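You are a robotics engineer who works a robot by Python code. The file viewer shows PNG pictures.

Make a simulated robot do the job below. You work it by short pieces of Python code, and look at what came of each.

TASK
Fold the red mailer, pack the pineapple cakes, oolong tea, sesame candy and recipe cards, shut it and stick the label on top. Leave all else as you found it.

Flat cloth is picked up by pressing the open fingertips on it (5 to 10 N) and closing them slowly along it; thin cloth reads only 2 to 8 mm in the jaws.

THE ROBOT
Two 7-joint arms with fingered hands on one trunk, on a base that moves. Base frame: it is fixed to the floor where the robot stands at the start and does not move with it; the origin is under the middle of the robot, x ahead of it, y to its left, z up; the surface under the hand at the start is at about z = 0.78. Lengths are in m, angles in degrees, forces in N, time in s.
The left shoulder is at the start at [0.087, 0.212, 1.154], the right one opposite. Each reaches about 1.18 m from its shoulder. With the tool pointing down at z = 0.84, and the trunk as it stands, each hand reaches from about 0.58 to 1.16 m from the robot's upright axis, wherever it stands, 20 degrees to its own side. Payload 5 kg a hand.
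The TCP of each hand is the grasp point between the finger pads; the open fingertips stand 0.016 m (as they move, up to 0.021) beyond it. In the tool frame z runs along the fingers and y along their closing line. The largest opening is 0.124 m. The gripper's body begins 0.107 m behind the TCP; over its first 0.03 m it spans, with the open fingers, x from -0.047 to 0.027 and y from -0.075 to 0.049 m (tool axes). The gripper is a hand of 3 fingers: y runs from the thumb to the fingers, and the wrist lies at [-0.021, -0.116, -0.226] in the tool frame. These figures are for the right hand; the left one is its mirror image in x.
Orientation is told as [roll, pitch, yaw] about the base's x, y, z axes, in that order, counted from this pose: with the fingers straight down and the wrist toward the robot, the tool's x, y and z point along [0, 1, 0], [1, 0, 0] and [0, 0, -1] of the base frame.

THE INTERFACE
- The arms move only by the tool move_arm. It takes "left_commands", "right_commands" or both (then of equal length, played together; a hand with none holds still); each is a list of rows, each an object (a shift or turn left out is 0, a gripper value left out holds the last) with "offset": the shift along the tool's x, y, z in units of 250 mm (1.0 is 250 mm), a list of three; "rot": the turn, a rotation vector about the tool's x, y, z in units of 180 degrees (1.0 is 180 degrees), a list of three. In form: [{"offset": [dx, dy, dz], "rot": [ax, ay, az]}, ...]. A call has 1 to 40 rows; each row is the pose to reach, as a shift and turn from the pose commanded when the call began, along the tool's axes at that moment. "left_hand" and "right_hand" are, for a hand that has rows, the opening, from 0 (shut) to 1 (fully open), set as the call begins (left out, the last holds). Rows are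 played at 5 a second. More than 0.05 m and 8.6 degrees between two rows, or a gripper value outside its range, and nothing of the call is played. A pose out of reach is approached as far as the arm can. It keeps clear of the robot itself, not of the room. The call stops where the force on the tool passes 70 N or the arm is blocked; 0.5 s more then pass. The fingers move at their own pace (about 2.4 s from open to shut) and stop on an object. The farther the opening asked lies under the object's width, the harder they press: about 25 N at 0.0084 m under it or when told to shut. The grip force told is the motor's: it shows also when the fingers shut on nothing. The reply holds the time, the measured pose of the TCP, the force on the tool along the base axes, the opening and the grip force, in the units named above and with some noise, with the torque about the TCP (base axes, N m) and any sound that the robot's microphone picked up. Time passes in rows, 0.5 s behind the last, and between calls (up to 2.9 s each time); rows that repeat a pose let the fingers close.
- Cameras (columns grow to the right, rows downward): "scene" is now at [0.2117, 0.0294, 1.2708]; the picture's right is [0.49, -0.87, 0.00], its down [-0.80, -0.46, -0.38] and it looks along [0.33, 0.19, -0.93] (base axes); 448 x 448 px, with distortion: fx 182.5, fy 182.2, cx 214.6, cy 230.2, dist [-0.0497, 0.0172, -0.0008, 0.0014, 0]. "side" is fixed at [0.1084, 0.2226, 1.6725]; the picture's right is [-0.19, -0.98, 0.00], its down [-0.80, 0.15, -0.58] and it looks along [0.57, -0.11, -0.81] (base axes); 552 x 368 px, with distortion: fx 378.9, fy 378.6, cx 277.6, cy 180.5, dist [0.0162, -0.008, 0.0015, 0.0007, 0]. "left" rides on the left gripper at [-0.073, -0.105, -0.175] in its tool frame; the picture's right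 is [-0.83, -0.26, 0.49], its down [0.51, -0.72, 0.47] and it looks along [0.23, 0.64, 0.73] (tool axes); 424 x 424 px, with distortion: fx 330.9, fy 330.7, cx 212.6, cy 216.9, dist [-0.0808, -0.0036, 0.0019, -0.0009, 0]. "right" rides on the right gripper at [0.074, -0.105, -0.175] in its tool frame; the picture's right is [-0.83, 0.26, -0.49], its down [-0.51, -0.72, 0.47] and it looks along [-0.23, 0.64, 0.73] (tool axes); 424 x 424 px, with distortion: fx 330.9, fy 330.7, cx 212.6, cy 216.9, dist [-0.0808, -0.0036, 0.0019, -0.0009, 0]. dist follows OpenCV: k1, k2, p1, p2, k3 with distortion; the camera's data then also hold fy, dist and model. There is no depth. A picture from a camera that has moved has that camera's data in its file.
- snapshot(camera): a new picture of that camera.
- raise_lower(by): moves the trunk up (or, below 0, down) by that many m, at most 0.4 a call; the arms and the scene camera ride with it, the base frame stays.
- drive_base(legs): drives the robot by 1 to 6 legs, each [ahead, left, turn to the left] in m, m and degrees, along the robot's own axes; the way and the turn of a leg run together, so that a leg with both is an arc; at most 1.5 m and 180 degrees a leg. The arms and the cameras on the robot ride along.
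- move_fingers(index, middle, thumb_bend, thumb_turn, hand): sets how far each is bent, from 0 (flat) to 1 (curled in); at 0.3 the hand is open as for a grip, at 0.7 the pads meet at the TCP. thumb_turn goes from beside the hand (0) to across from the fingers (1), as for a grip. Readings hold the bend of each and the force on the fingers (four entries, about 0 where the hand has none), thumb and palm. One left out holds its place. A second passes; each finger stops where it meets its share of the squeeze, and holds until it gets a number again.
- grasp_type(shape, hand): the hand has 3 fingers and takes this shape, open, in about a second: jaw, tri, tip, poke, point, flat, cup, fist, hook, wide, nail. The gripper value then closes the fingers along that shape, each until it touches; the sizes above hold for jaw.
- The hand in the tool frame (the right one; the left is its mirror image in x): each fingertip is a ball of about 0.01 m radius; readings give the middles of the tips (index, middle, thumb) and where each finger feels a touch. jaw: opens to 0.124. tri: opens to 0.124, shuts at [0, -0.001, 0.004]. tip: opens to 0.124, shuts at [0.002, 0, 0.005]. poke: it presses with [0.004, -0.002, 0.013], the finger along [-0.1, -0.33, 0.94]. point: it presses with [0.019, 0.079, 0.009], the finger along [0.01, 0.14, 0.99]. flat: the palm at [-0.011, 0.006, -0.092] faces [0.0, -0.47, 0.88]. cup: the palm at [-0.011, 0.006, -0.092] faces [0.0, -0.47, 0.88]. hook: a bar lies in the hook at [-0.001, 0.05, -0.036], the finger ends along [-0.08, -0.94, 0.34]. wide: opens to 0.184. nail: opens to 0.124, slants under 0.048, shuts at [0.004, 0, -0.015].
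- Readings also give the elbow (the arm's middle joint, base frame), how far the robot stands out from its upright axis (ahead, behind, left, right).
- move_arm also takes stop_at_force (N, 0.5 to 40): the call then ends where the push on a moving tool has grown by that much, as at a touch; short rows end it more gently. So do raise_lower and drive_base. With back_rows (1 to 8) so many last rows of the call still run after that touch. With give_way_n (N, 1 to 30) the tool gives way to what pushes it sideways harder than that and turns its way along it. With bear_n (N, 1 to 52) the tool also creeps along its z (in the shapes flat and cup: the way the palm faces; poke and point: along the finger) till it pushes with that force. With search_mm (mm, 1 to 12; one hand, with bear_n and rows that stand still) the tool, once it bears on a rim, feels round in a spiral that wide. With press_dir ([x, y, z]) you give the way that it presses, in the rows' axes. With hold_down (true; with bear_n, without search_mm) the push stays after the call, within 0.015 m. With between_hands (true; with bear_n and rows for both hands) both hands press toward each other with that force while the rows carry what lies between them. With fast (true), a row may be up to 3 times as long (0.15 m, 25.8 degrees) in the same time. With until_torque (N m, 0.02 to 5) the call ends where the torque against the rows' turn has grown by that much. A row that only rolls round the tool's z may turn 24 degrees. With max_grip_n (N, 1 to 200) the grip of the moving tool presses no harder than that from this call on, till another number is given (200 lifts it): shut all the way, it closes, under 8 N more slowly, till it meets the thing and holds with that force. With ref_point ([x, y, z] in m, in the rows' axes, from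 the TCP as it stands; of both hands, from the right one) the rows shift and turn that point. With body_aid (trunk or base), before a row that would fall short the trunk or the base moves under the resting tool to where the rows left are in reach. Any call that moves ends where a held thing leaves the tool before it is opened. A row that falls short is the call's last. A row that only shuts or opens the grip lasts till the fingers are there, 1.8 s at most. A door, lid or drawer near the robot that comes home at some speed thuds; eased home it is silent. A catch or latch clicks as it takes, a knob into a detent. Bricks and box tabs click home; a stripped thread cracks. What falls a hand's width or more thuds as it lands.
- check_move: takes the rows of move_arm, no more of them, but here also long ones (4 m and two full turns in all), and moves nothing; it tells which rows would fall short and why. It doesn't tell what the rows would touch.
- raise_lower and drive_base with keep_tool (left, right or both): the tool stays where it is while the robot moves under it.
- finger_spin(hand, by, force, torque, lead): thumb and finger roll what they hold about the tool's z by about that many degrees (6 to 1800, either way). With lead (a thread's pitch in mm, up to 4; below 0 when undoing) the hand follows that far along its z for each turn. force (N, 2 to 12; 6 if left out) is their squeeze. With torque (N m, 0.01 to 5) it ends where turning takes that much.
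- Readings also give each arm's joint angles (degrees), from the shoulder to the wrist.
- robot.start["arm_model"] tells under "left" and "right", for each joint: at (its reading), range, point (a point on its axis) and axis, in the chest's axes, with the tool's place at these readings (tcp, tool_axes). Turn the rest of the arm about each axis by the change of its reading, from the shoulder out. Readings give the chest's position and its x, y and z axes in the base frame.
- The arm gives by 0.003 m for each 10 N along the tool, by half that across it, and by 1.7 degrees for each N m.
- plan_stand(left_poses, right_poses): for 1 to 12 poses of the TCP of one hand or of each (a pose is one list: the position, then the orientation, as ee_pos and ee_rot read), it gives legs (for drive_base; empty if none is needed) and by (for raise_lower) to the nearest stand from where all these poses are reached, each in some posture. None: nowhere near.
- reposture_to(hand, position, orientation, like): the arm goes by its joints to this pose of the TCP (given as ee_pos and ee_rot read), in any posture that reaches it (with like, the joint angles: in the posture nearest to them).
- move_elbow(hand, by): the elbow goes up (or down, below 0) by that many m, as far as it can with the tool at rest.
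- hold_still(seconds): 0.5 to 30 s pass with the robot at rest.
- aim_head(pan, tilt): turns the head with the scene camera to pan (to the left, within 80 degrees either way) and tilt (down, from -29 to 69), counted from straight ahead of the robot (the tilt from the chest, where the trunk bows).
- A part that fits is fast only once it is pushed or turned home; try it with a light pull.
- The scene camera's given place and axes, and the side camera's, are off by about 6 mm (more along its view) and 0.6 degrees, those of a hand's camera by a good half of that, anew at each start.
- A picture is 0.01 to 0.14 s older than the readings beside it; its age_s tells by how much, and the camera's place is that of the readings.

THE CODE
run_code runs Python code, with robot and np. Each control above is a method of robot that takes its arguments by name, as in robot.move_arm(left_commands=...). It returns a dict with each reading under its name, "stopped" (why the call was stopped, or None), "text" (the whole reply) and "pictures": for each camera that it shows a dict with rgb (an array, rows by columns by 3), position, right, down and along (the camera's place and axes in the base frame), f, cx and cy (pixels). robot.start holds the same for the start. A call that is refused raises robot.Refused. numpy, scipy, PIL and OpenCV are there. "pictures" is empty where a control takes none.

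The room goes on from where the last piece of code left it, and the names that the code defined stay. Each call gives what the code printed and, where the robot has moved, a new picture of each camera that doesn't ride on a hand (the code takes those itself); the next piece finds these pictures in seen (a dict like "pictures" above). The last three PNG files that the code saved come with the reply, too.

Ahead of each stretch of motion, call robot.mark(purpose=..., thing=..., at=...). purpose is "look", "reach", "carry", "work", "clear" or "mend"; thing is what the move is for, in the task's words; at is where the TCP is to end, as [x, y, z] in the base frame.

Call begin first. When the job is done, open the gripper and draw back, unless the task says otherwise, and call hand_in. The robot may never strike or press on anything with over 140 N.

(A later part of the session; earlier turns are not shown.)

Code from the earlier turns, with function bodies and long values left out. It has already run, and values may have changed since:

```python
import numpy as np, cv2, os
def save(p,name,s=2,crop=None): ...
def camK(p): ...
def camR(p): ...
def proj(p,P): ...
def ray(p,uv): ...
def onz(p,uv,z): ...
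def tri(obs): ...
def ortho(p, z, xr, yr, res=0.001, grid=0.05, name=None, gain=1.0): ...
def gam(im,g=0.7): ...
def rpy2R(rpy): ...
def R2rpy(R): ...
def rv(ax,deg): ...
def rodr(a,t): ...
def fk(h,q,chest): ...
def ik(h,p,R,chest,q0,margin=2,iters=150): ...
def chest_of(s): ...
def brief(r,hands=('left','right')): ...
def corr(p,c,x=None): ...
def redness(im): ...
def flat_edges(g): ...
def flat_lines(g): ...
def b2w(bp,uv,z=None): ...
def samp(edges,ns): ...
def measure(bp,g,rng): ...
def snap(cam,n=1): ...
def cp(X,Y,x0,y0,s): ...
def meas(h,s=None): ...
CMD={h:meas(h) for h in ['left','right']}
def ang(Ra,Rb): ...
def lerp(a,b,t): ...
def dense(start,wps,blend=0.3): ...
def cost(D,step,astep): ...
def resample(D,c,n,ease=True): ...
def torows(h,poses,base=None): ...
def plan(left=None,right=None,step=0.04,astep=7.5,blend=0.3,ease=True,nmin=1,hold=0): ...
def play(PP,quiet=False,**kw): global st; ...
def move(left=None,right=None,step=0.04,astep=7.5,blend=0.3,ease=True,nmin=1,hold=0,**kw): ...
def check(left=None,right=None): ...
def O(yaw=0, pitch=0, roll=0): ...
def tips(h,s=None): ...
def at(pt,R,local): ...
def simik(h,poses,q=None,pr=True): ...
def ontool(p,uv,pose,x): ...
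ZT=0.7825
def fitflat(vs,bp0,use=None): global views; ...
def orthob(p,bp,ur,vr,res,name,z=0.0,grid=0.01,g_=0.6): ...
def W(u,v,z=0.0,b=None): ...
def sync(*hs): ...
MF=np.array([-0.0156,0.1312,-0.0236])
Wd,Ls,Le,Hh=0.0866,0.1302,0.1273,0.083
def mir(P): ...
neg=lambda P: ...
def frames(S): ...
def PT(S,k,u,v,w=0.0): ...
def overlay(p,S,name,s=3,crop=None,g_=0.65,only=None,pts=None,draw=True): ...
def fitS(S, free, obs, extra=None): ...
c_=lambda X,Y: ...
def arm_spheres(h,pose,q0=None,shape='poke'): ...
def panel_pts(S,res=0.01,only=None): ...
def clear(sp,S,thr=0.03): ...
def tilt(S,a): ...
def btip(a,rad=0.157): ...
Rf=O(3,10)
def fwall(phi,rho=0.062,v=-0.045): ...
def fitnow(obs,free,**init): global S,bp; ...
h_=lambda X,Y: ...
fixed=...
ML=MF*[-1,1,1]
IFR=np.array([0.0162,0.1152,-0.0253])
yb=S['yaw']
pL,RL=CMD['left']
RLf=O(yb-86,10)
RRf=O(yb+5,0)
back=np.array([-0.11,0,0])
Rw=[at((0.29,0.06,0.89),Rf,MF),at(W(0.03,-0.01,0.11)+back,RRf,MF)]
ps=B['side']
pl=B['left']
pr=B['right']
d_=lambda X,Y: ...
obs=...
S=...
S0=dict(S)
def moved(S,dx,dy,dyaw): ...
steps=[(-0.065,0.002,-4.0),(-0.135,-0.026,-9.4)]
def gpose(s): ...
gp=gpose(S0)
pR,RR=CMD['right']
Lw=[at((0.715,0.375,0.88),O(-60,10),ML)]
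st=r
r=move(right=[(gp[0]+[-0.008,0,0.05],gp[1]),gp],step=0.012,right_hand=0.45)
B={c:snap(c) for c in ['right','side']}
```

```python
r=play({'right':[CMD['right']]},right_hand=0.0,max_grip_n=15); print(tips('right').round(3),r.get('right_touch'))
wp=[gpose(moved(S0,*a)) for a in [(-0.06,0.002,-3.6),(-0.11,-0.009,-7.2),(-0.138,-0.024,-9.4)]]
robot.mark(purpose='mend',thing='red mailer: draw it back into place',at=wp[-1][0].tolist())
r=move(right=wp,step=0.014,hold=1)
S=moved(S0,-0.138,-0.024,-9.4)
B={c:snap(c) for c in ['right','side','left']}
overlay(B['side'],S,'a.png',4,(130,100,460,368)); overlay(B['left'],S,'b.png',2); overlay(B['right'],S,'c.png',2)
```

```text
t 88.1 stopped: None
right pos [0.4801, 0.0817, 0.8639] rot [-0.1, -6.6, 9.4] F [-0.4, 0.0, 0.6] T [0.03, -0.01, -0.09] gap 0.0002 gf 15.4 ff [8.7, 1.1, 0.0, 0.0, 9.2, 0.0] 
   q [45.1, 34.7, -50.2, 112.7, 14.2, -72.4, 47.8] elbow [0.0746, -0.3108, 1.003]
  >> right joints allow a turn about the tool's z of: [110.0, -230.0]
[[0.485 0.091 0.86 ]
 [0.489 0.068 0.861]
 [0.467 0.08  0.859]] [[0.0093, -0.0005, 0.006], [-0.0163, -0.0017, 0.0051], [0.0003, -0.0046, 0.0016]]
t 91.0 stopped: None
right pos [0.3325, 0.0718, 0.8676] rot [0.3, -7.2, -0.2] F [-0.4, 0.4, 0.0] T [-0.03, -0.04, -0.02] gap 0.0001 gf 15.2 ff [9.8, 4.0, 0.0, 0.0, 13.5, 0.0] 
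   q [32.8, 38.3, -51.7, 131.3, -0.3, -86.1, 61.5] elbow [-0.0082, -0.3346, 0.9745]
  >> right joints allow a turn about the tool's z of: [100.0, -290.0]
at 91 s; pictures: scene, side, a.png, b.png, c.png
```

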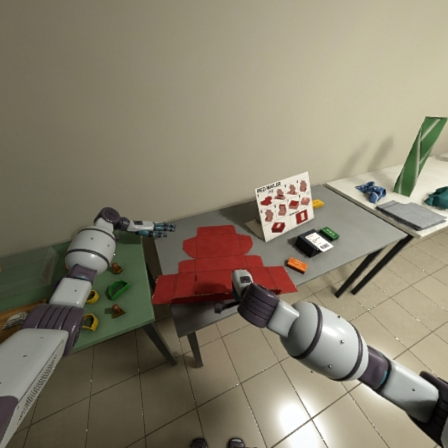

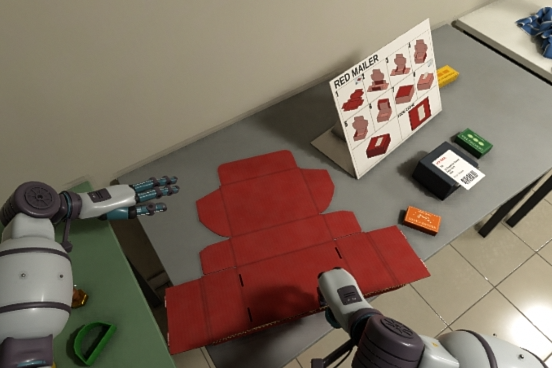

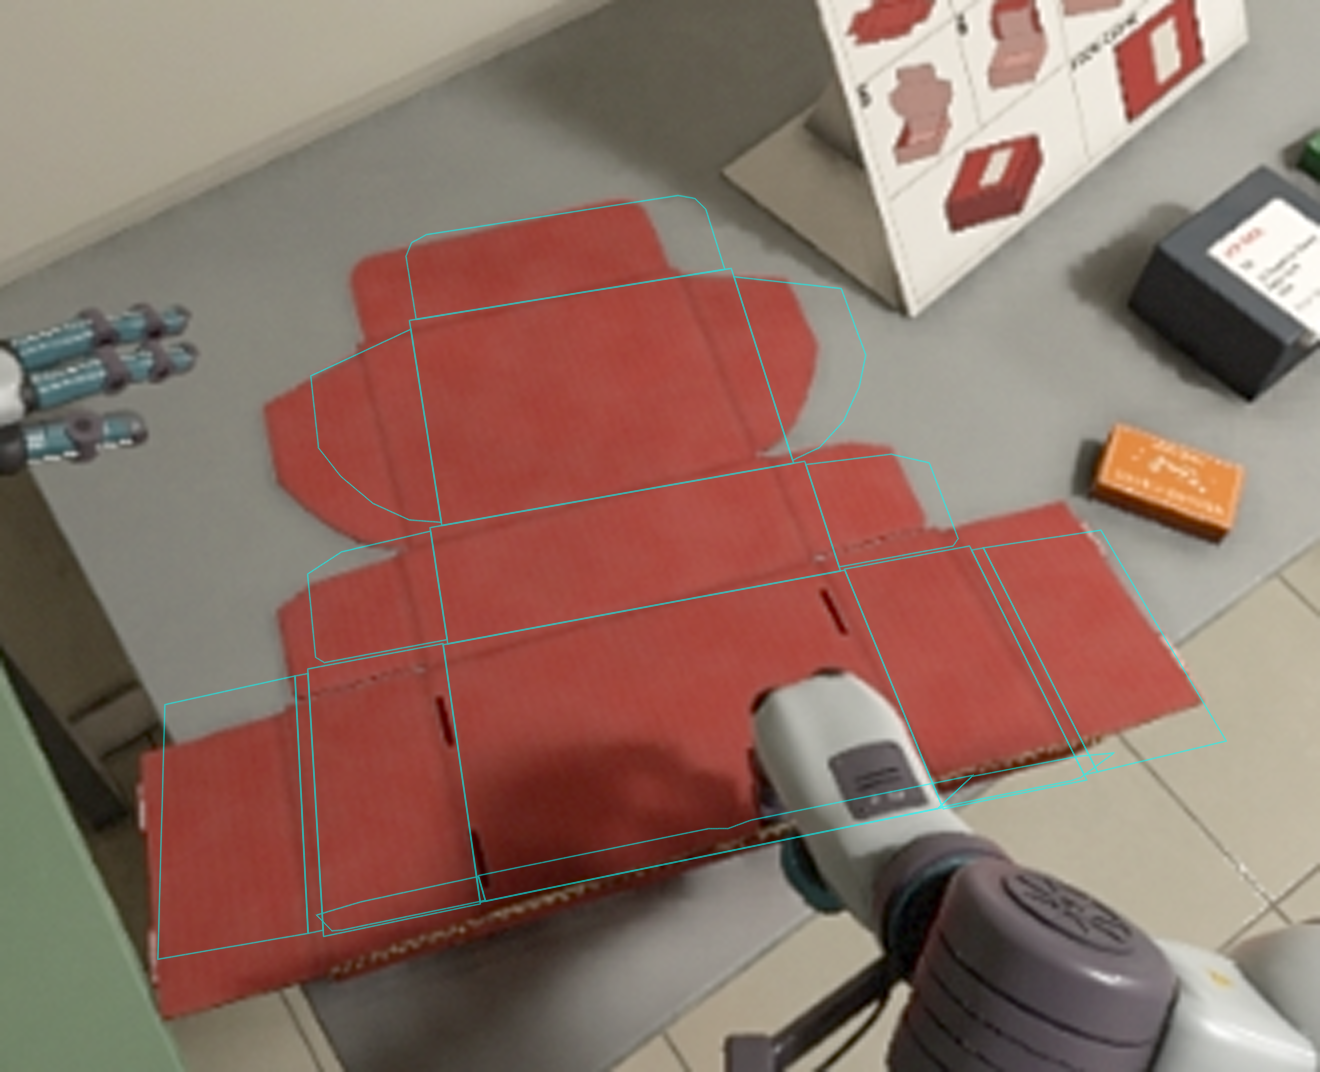

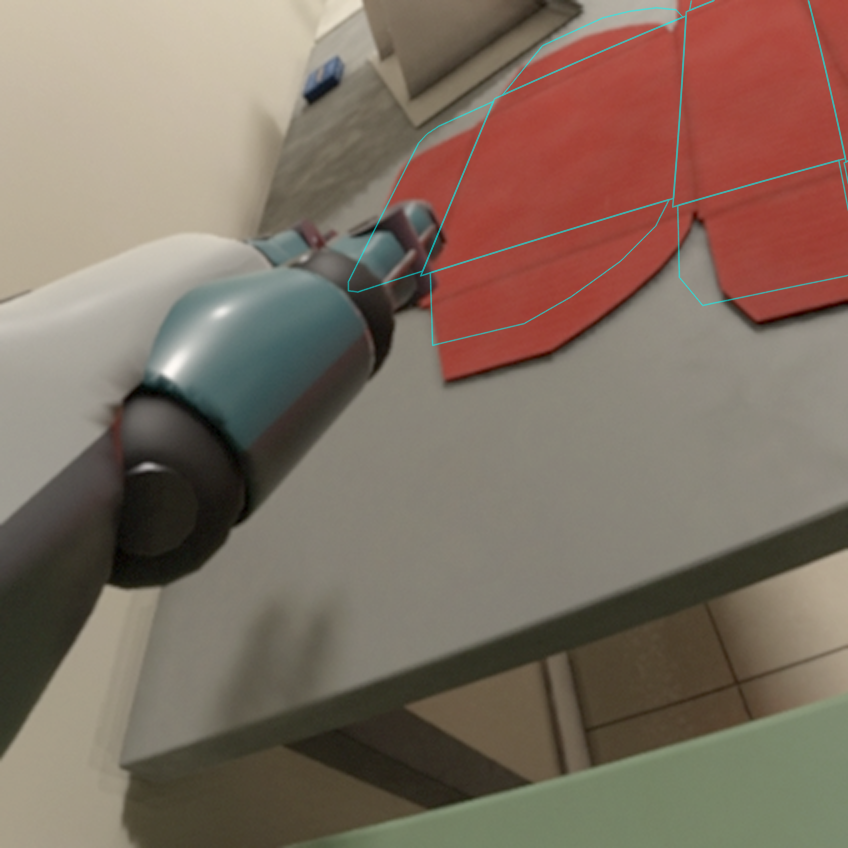

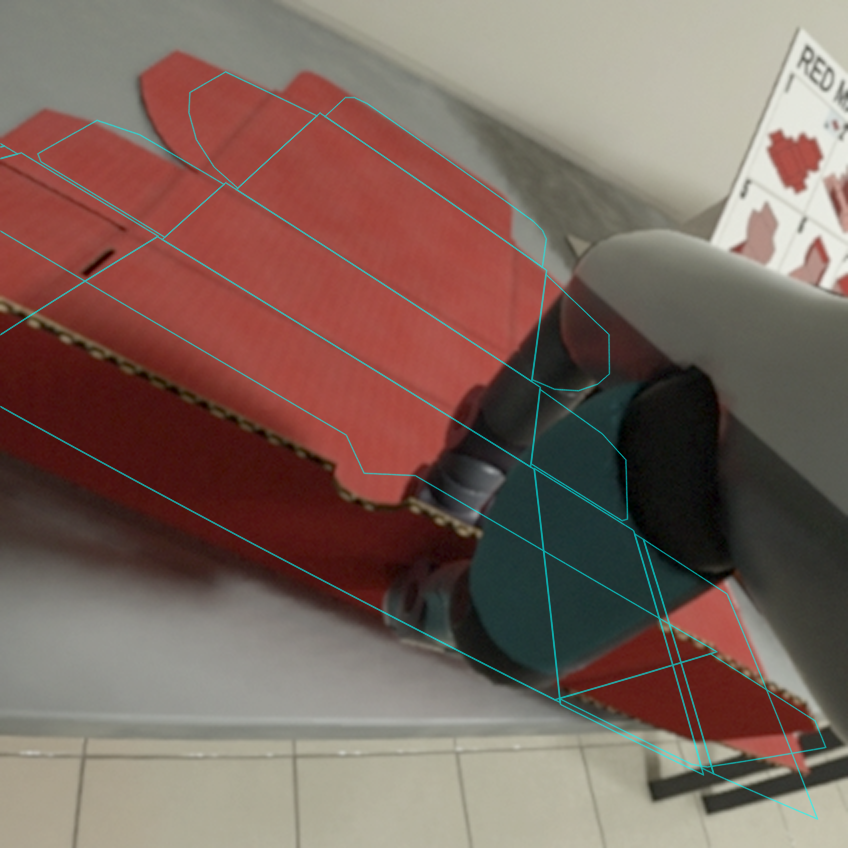

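```python
ps=B['side']; pl=B['left']; pr=B['right']; BLUE1=(pl,h_(323,78))
obs=[(ps,d_(1063,501),'IR',(0.081,-0.3015)),(ps,d_(1203,702),'IR',(-0.081,-0.3015)),(ps,d_(143,753),'IL',(0.081,0.3015)),(ps,d_(163,1017),'IL',(-0.081,0.3015)),
(ps,d_(834,612),'base',(0.0465,-0.1235)),(ps,d_(445,721),'base',(0.0465,0.1235)),(ps,d_(263,408),'WL',(0.305,0.1935)),(ps,d_(786,277),'WR',(0.305,-0.1935)),(ps,d_(277,609),'eBL',(0.152,0.209)),(ps,d_(891,446),'eBR',(0.152,-0.209)),
(pl,h_(445,380),'WL',(0.305,0.1935)),(pl,h_(760,322),'eBL',(0.152,0.209)),(pr,h_(335,466),'F',(-Wd-Hh,0.011)),(pr,h_(5,303),'F',(-Wd-Hh,0),(-Wd-Hh,0.1)),(pr,h_(98,262),'base',(0.0465,0.1235))]
S=fitS(S,['x','y','z','yaw','pit','rol','F','B'],obs,extra=lambda s:[(PT(s,'Tk',0.4155,0)[2]-ZT)*500,(PT(s,'base',Wd,0)[2]-ZT)*500])
def rep(s):
    l=PT(s,'IL',-0.081,0.3015); n=PT(s,'IR',-0.081,-0.3015)
    print('Rfar',PT(s,'IR',0.081,-0.305).round(3),'Rnear',n.round(3),'overhang',round(0.211+0.412*(0.295-n[1])-n[0],3),'Lnear',l.round(3),'green gap',round(0.388+0.422*(l[0]-0.2566)-l[1],3))
rep(S); rep(moved(S,0.002,-0.016,-3))
```

```text
{'x': 0.4204, 'y': 0.1185, 'z': 0.802, 'yaw': 5.1993, 'pit': 11.859, 'rol': -0.0998, 'F': 67.6885, 'B': 11.8916} res [ 0.1  0.   0.2  0.4 -0.5  0.7 -0.7  1.2 -0.6  0.1  0.1  0.  -0.2 -0.1
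  0.5  0.8 -0.1  0.2 -0.2  0.4  0.4  0.3 -2.1  0.4  0.5  0.   0.1  0.4
  0.2  0.9  0.9]
Rfar [ 0.527 -0.178  0.786] Rnear [ 0.369 -0.189  0.819] overhang 0.042 Lnear [0.314 0.412 0.818] green gap 0.001
Rfar [ 0.513 -0.199  0.786] Rnear [ 0.355 -0.202  0.819] overhang 0.061 Lnear [0.331 0.401 0.818] green gap 0.019
at 91 s; pictures: none, as the robot has not moved
```

```python
def carry(pose,Sa,Sb):
    Ra,ta=frames(Sa)['base']; Rb,tb=frames(Sb)['base']; D=Rb@Ra.T
    return (D@(pose[0]-ta)+tb,D@pose[1])
S2=moved(S,0.0,-0.014,-3.0); wp=carry(CMD['right'],S,S2)
robot.mark(purpose='mend',thing='red mailer: draw it back into place',at=wp[0].tolist())
r=move(right=[wp],step=0.005,nmin=3,quiet=True); S=S2
hb=PT(S,'base',Wd,0); yb=S['yaw']
bp=np.array([hb[0]-Wd*np.cos(np.radians(yb)),hb[1]-Wd*np.sin(np.radians(yb)),np.radians(yb),ZT])
RRh=O(yb+8,-3); hp=W(0.022,0.0,0.013)
robot.mark(purpose='reach',thing='red mailer base: hold it',at=at(hp,RRh,MF)[0].tolist())
p,R=CMD['right']
PP=plan(right=[(p+[-0.005,0,0.06],R),((p[0]-0.01,0.105,0.935),RRh)],step=0.02); PP['right']=[(p,R)]*2+PP['right']
r=play(PP,right_hand=0.4,max_grip_n=200)
r=robot.grasp_type(shape='flat',hand='right'); st=r
B={c:snap(c) for c in ['side']}
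overlay(B['side'],S,'a.png',4,(130,100,460,368))
```

```text
t 95.6 stopped: None
right pos [0.3207, 0.1049, 0.9345] rot [-0.2, 2.8, 10.4] F [0.5, -0.4, 1.1] T [0.01, -0.01, 0.02] gap 0.0497 gf 0.1 ff [0.0, 0.1, 0.0, 0.0, 0.0, 0.0] 
   q [41.7, 34.0, -48.6, 133.4, 19.2, -97.2, 50.8] elbow [0.0581, -0.3057, 0.9875]
  >> right joints allow a turn about the tool's z of: [30.0, -250.0]
at 97 s; pictures: scene, side, a.png
```

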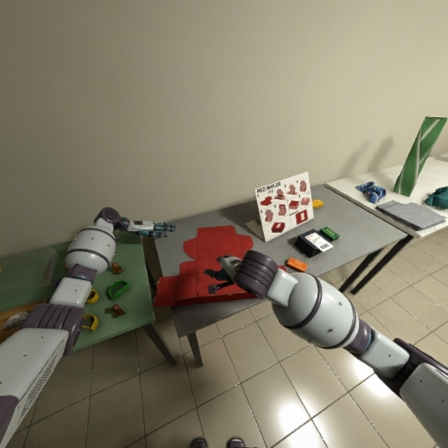

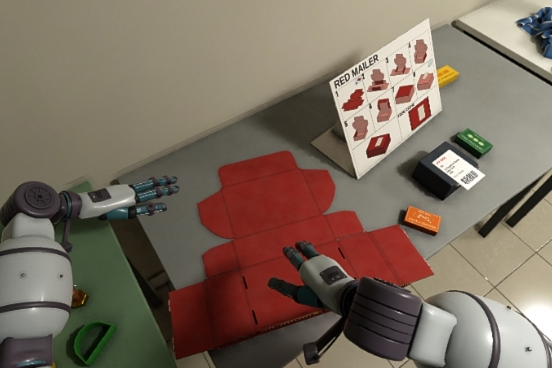

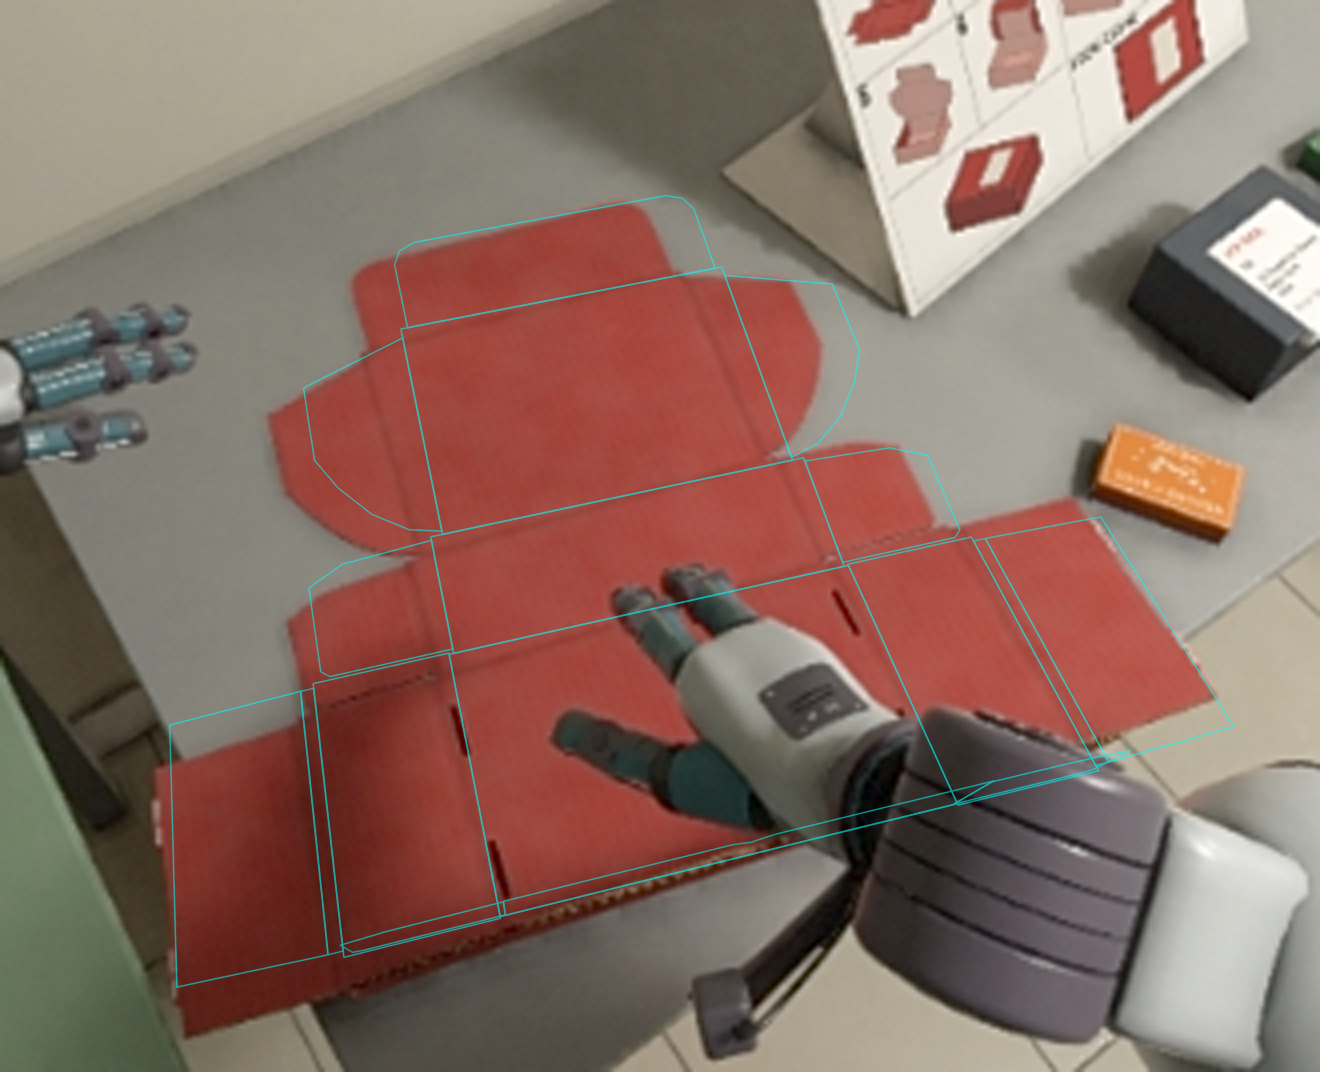

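```python
ps=B['side']
obs=[(ps,d_(1073,498),'IR',(0.081,-0.3015)),(ps,d_(1216,698),'IR',(-0.081,-0.3015)),(ps,d_(157,771),'IL',(0.081,0.3015)),(ps,d_(186,1037),'IL',(-0.081,0.3015)),
(ps,d_(846,612),'base',(0.0465,-0.1235)),(ps,d_(461,731),'base',(0.0465,0.1235)),(ps,d_(499,869),'base',(-0.0465,0.1235)),(ps,d_(267,415),'WL',(0.305,0.1935)),(ps,d_(791,277),'WR',(0.305,-0.1935)),(ps,d_(287,621),'eBL',(0.152,0.209)),(ps,d_(898,446),'eBR',(0.152,-0.209))]
S=fitS(S,['x','y','z','yaw','pit','B'],obs,extra=lambda s:[(PT(s,'Tk',0.4155,0)[2]-ZT)*500,(PT(s,'base',Wd,0)[2]-ZT)*500]); rep(S)
hb=PT(S,'base',Wd,0); yb=S['yaw']
bp=np.array([hb[0]-Wd*np.cos(np.radians(yb)),hb[1]-Wd*np.sin(np.radians(yb)),np.radians(yb),ZT]); print(bp)
S.update(x=bp[0],y=bp[1],z=ZT,pit=0,rol=0,B=10.5,F=70)
RRh=O(yb+6,-3); hp=W(0.024,0.0,0.013)
Lw=[at(W(0.292,0.245,0.035),O(yb-68,10),ML)]
Rw=[at(hp+[0,0,0.06],RRh,MF),at(hp,RRh,MF)]
check(Lw,Rw)
r=move(Lw,Rw,step=0.018)
r=play({'right':[CMD['right']]*6},bear_n=16,hold_down=True,press_dir=(CMD['right'][1].T@[0,0,-1.0]).tolist())
print(tips('right').round(4),r['right_fingertips'],tips('left').round(3))
B={c:snap(c) for c in ['side','left']}
overlay(B['side'],S,'a.png',4,(130,100,460,368)); overlay(B['left'],S,'b.png',2)
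```

```text
{'x': 0.4171, 'y': 0.1092, 'z': 0.7994, 'yaw': 6.3834, 'pit': 11.3383, 'B': 11.4786} res [-0.4 -0.3  0.1 -0.1 -0.2 -0.3 -0.2  0.2 -0.5  0.2  0.1 -0.5  0.5  0.1
  0.3  0.6  0.1  0.9  0.4 -0.2 -0.1  0.1  0.4 -0. ]
Rfar [ 0.53  -0.185  0.784] Rnear [ 0.372 -0.199  0.816] overhang 0.043 Lnear [0.305 0.4   0.815] green gap 0.008
[0.41537924 0.10900906 0.11141185 0.7825    ]
left : every row is in reach
left fingertips at the last pose, as now bent (base frame): [[0.646, 0.383, 0.823], [0.679, 0.386, 0.818], [0.589, 0.414, 0.841]]
right : every row is in reach
right fingertips at the last pose, as now bent (base frame): [[0.417, 0.14, 0.8], [0.431, 0.111, 0.789], [0.36, 0.171, 0.832]]
t 99.4 stopped: None
left pos [0.6071, 0.4896, 0.7722] rot [0.0, -9.9, -61.5] F [-0.4, -0.5, -0.3] T [0.05, 0.05, 0.02] gap 0.0001 gf 0.0 ff [0.0, 0.0, 0.0, 0.1, 0.1, 0.1] 
   q [48.9, 26.5, -11.2, 57.3, 72.8, -73.8, -74.2] elbow [0.1155, 0.571, 1.0078]
right pos [0.3057, 0.0989, 0.7788] rot [-0.2, 3.1, 12.1] F [-0.4, 0.6, 0.5] T [-0.02, -0.04, -0.01] gap 0.0 gf 0.1 ff [0.0, 0.1, 0.0, 0.0, 0.0, 0.1] 
   q [31.7, 36.7, -54.3, 122.8, 9.1, -77.9, 50.9] elbow [-0.0113, -0.3225, 0.9659]
  >> left joints allow a turn about the tool's z of: [50.0, -230.0]
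  >> right joints allow a turn about the tool's z of: [110.0, -250.0]
t 101.1 stopped: None
right pos [0.3072, 0.0995, 0.7643] rot [0.0, 0.6, 12.4] F [-0.6, -0.1, 10.3] T [0.14, -1.32, -0.14] gap 0.0 gf 0.0 ff [0.0, 9.5, 0.1, 0.0, 0.4, 0.0] 
   q [30.0, 36.9, -54.7, 121.6, 5.7, -74.0, 51.6] elbow [-0.0245, -0.3253, 0.9625]
  >> right joints allow a turn about the tool's z of: [110.0, -250.0]
[[0.4205 0.141  0.7931]
 [0.4416 0.1129 0.7907]
 [0.3637 0.1663 0.8212]] [[0.0162, 0.1193, -0.0301], [-0.0158, 0.1339, -0.0278], [0.0531, 0.0689, -0.0576]] [[0.644 0.383 0.824]
 [0.679 0.387 0.82 ]
 [0.588 0.414 0.843]]
at 101 s; pictures: scene, side, a.png, b.png
```

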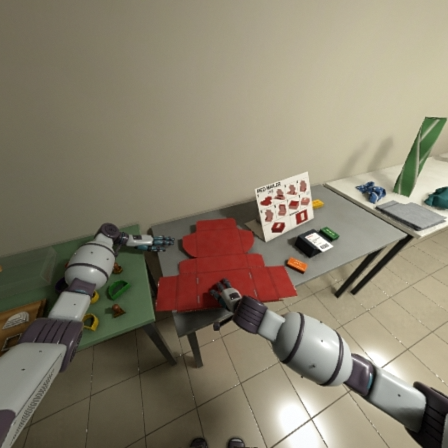

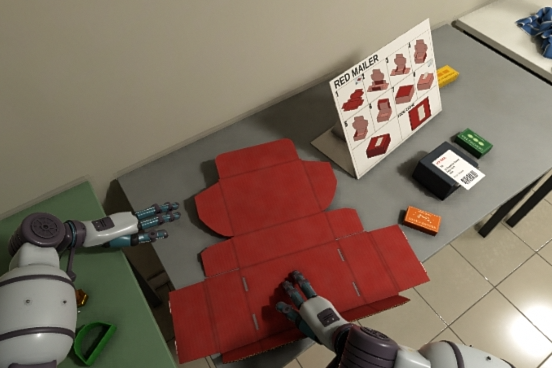

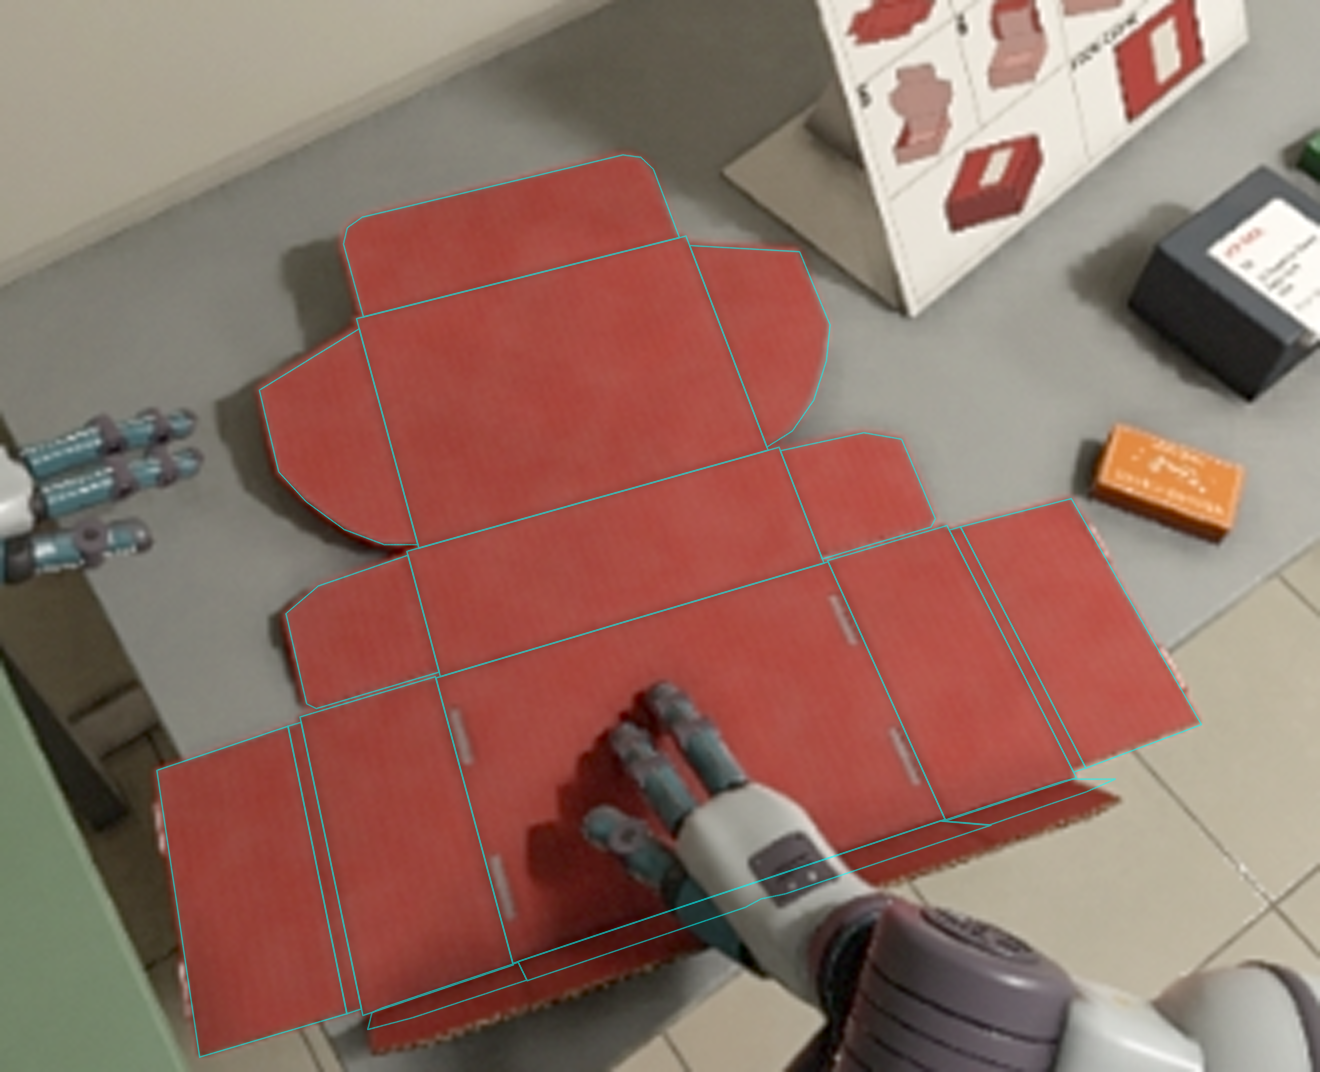

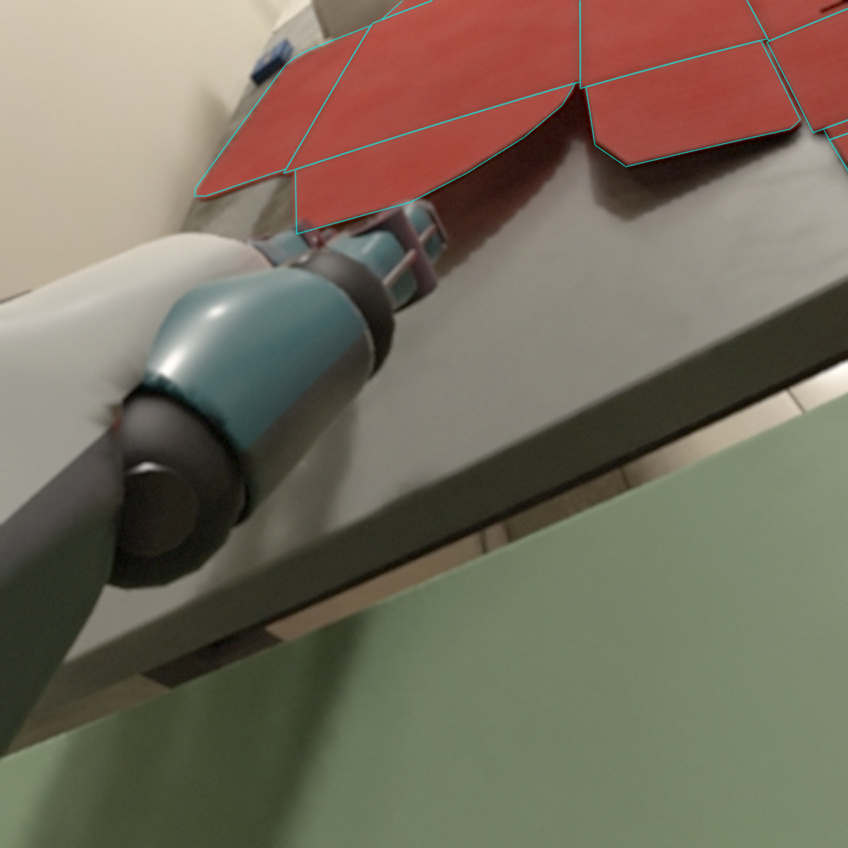

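```python
sync('right'); MFn=np.array(st['right_fingertips'][1]); t0=tips('right')[1]
tg=at([*W(0.044,0.0)[:2],t0[2]],O(yb+6,-5),MFn)
r=move(right=[tg],step=0.007,hold=3,bear_n=15,hold_down=True,press_dir=(CMD['right'][1].T@[0,0,-1.0]).tolist())
print(tips('right').round(4))
sync('left'); IFL=np.array(st['left_fingertips'][0]); ML=np.array(st['left_fingertips'][1]); print(IFL,ML)
def bw(th,rad,v,off=0.0125):
    t=np.radians(th); return W(Wd+rad*np.cos(t)+off*np.sin(t),v,rad*np.sin(t)-off*np.cos(t))
wp=[at(W(0.292,0.212,0.0125),O(yb-70,10),ML),at(W(0.292,0.168,0.0115),O(yb-72,10),ML),
    at(bw(21,0.165,0.162,0.017),O(yb-78,12),IFL),at(bw(32,0.135,0.135,0.018),O(yb-84,13),IFL),at(bw(46,0.105,0.112,0.016),O(yb-88,13),IFL)]
robot.mark(purpose='work',thing='red mailer back wall: fold up',at=wp[-1][0].tolist())
check(wp)
r=move(wp,step=0.012,blend=0.25)
print(tips('left').round(3),r.get('left_touch'),r['right_ft_force'],r['right_finger forces'],tips('right')[1])
B={c:snap(c) for c in ['side','left','right']}
overlay(B['side'],{**S,'B':48},'a.png',4,(130,100,460,368)); overlay(B['left'],{**S,'B':48},'b.png',2);overlay(B['right'],{**S,'B':48},'c.png',2)
```

```text
t 102.8 stopped: None
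right pos [0.3229, 0.1024, 0.7709] rot [0.0, 3.1, 12.6] F [-4.1, -0.2, 16.0] T [0.24, -2.32, 0.06] gap 0.0 gf 0.0 ff [0.0, 17.0, 0.0, 0.1, 0.1, 0.0] 
   q [32.6, 35.6, -53.9, 119.8, 10.0, -76.2, 49.5] elbow [-0.0032, -0.3154, 0.9633]
  >> right joints allow a turn about the tool's z of: [100.0, -240.0]
[[0.4372 0.1446 0.7945]
 [0.4568 0.1183 0.7903]
 [0.3816 0.1691 0.825 ]]
[-0.0162  0.1186 -0.0305] [ 0.0157  0.1308 -0.024 ]
left : every row is in reach
left fingertips at the last pose, as now bent (base frame): [[0.573, 0.24, 0.846], [0.606, 0.231, 0.842], [0.531, 0.289, 0.861]]
t 106.7 stopped: None
left pos [0.5722, 0.3496, 0.7895] rot [0.0, -13.1, -81.7] F [1.9, 2.3, -2.6] T [-0.14, 0.18, 0.11] gap 0.1191 gf 0.0 ff [3.7, 0.0, 0.1, 0.0, 0.0, 0.1] 
   q [49.3, 20.9, -16.2, 62.6, 75.3, -83.1, -79.9] elbow [0.1286, 0.5272, 0.9889]
  >> left joints allow a turn about the tool's z of: [100.0, -280.0]
[[0.572 0.241 0.845]
 [0.605 0.231 0.843]
 [0.53  0.289 0.862]] [[-0.0247, 0.0874, -0.0719], None, None] [-3.3, 1.3, 16.9] [0.0, 17.3, 0.0, 0.0, 0.1, 0.1] [0.45721328 0.11597587 0.7903794 ]
at 107 s; pictures: scene, side, a.png, b.png, c.png
```

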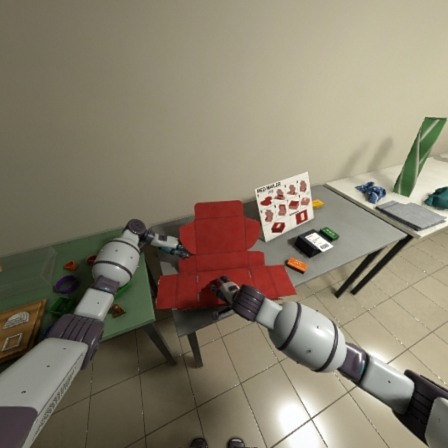

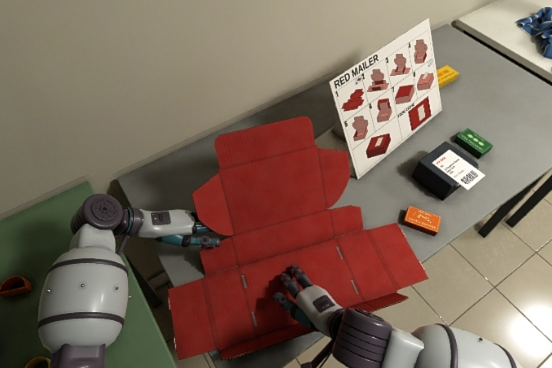

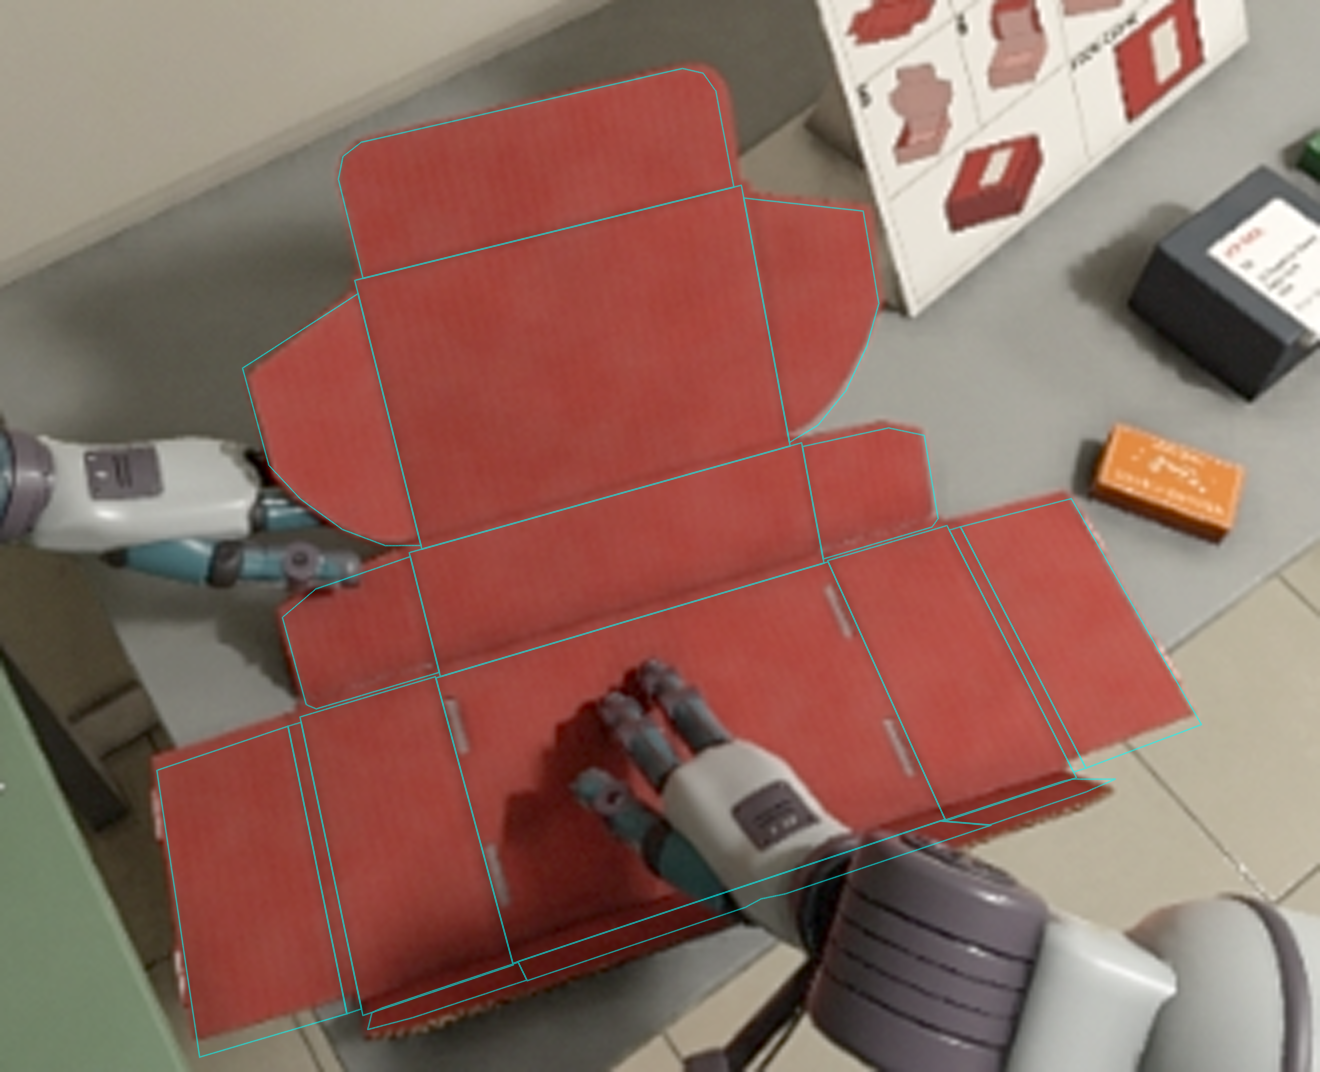

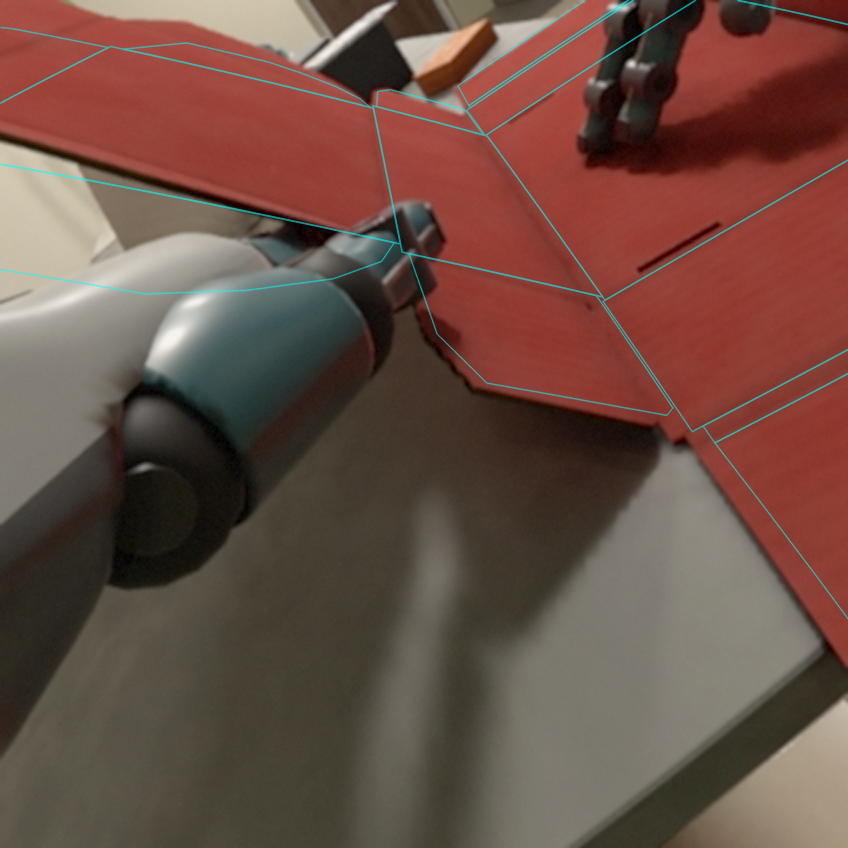

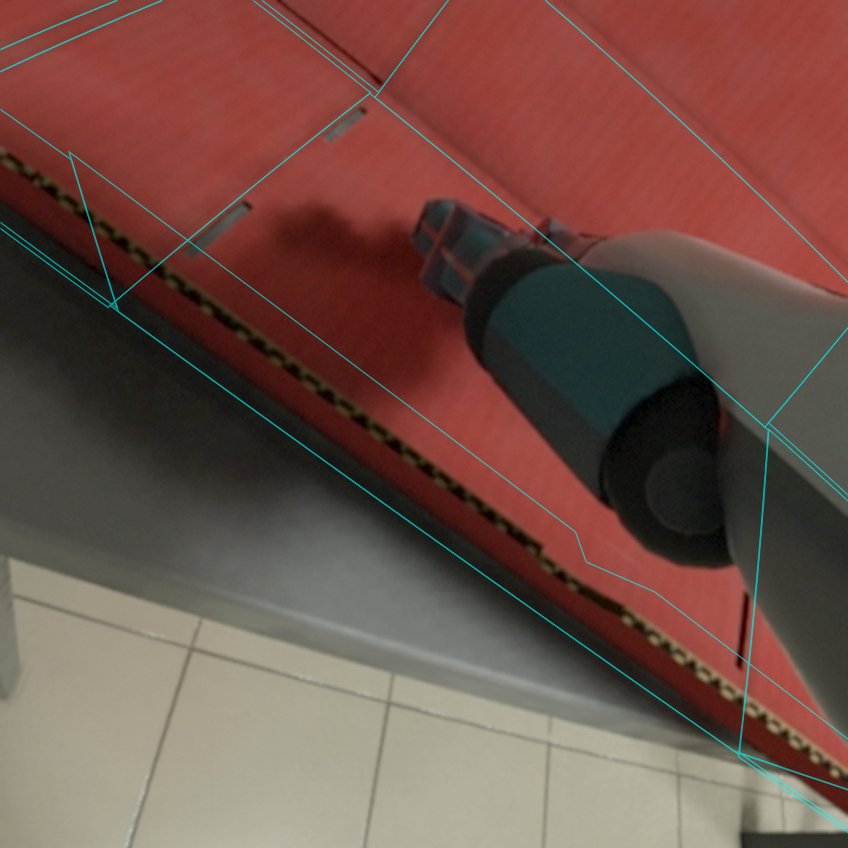

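```python
ps=B['side']; pl=B['left']; pr=B['right']
obs=[(ps,d_(1066,491),'IR',(0.081,-0.3015)),(ps,d_(1194,715),'IR',(-0.081,-0.3015)),(ps,d_(152,757),'IL',(0.081,0.3015)),(ps,d_(195,1040),'IL',(-0.081,0.3015)),
(ps,d_(839,611),'base',(0.0465,-0.1235)),(ps,d_(457,725),'base',(0.0465,0.1235)),(ps,d_(498,874),'base',(-0.0465,0.1235)),(ps,d_(898,747),'base',(-0.0465,-0.1235)),(ps,d_(866,204),'WR',(0.305,-0.1935)),(ps,d_(923,428),'eBR',(0.152,-0.209)),(ps,d_(248,366),'WL',(0.305,0.1935)),(ps,d_(1114,789),'eFR',(-0.152,-0.209)),(ps,d_(366,1036),'eFL',(-0.152,0.209)),
(pl,h_(680,247),'base',(0.0465,0.1235)),(pl,h_(474,390),'eBL',(0.152,0.209)),(pr,h_(345,125),'base',(0.0465,0.1235)),(pr,h_(220,228),'base',(-0.0465,0.1235)),(pr,h_(540,545),'F',(-Wd-Hh,0.011))]
fitnow(obs,['x','y','yaw','F','B','Ld','WL'],B=48); yb=S['yaw']
wp=[at(bw(62,0.097,0.106,0.015),O(yb-90,13),IFL),at(bw(80,0.092,0.104,0.014),O(yb-91,12),IFL),at(bw(100,0.09,0.104),O(yb-91,11),IFL),at(bw(120,0.088,0.104),O(yb-90,10),IFL)]
robot.mark(purpose='work',thing='red mailer back wall: fold past upright',at=wp[-1][0].tolist())
r=move(wp,step=0.013,hold=2)
print(tips('left').round(3),r.get('left_touch'),r['right_ft_force'],r['right_finger forces'],tips('right')[1])
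B={c:snap(c) for c in ['side','left','right']}
overlay(B['side'],{**S,'B':120},'a.png',4,(130,100,460,368)); overlay(B['left'],{**S,'B':120},'b.png',2);overlay(B['right'],{**S,'B':120},'c.png',2)
```

```text
{'x': 0.4219, 'y': 0.1122, 'yaw': 6.0566, 'F': 61.651, 'B': 51.4802, 'Ld': -2.7631, 'WL': 21.868} res [-0.4  0.4 -0.4  0.7 -0.2  0.1 -0.9  0.4 -0.8  0.2 -0.3 -0.2 -0.4  0.4
 -0.4  0.6 -1.1  0.5 -0.6  0.6 -0.2  0.6 -0.9 -0.2 -0.9 -0.4 -2.7  2.4
 -3.2 -0.5 -0.3  0.5 -2.2  1.9  1.   0.8]
t 109.7 stopped: None
left pos [0.4693, 0.3357, 0.8126] rot [0.0, -10.4, -83.5] F [2.9, 0.9, -1.0] T [-0.09, 0.1, 0.42] gap 0.0002 gf 0.1 ff [3.8, 0.2, 0.0, 0.1, 3.4, 0.0] 
   q [37.0, 25.9, -15.4, 86.5, 74.4, -84.8, -68.7] elbow [0.0415, 0.5661, 0.9542]
  >> left joints allow a turn about the tool's z of: [130.0, -190.0]
[[0.467 0.222 0.864]
 [0.499 0.214 0.86 ]
 [0.424 0.273 0.883]] [[-0.0218, 0.1189, -0.0285], None, [-0.0361, 0.046, -0.0811]] [-0.5, 0.5, 15.9] [0.0, 15.8, 0.0, 0.0, 0.0, 0.1] [0.45823125 0.11663609 0.79095304]
at 110 s; pictures: scene, side, a.png, b.png, c.png
```

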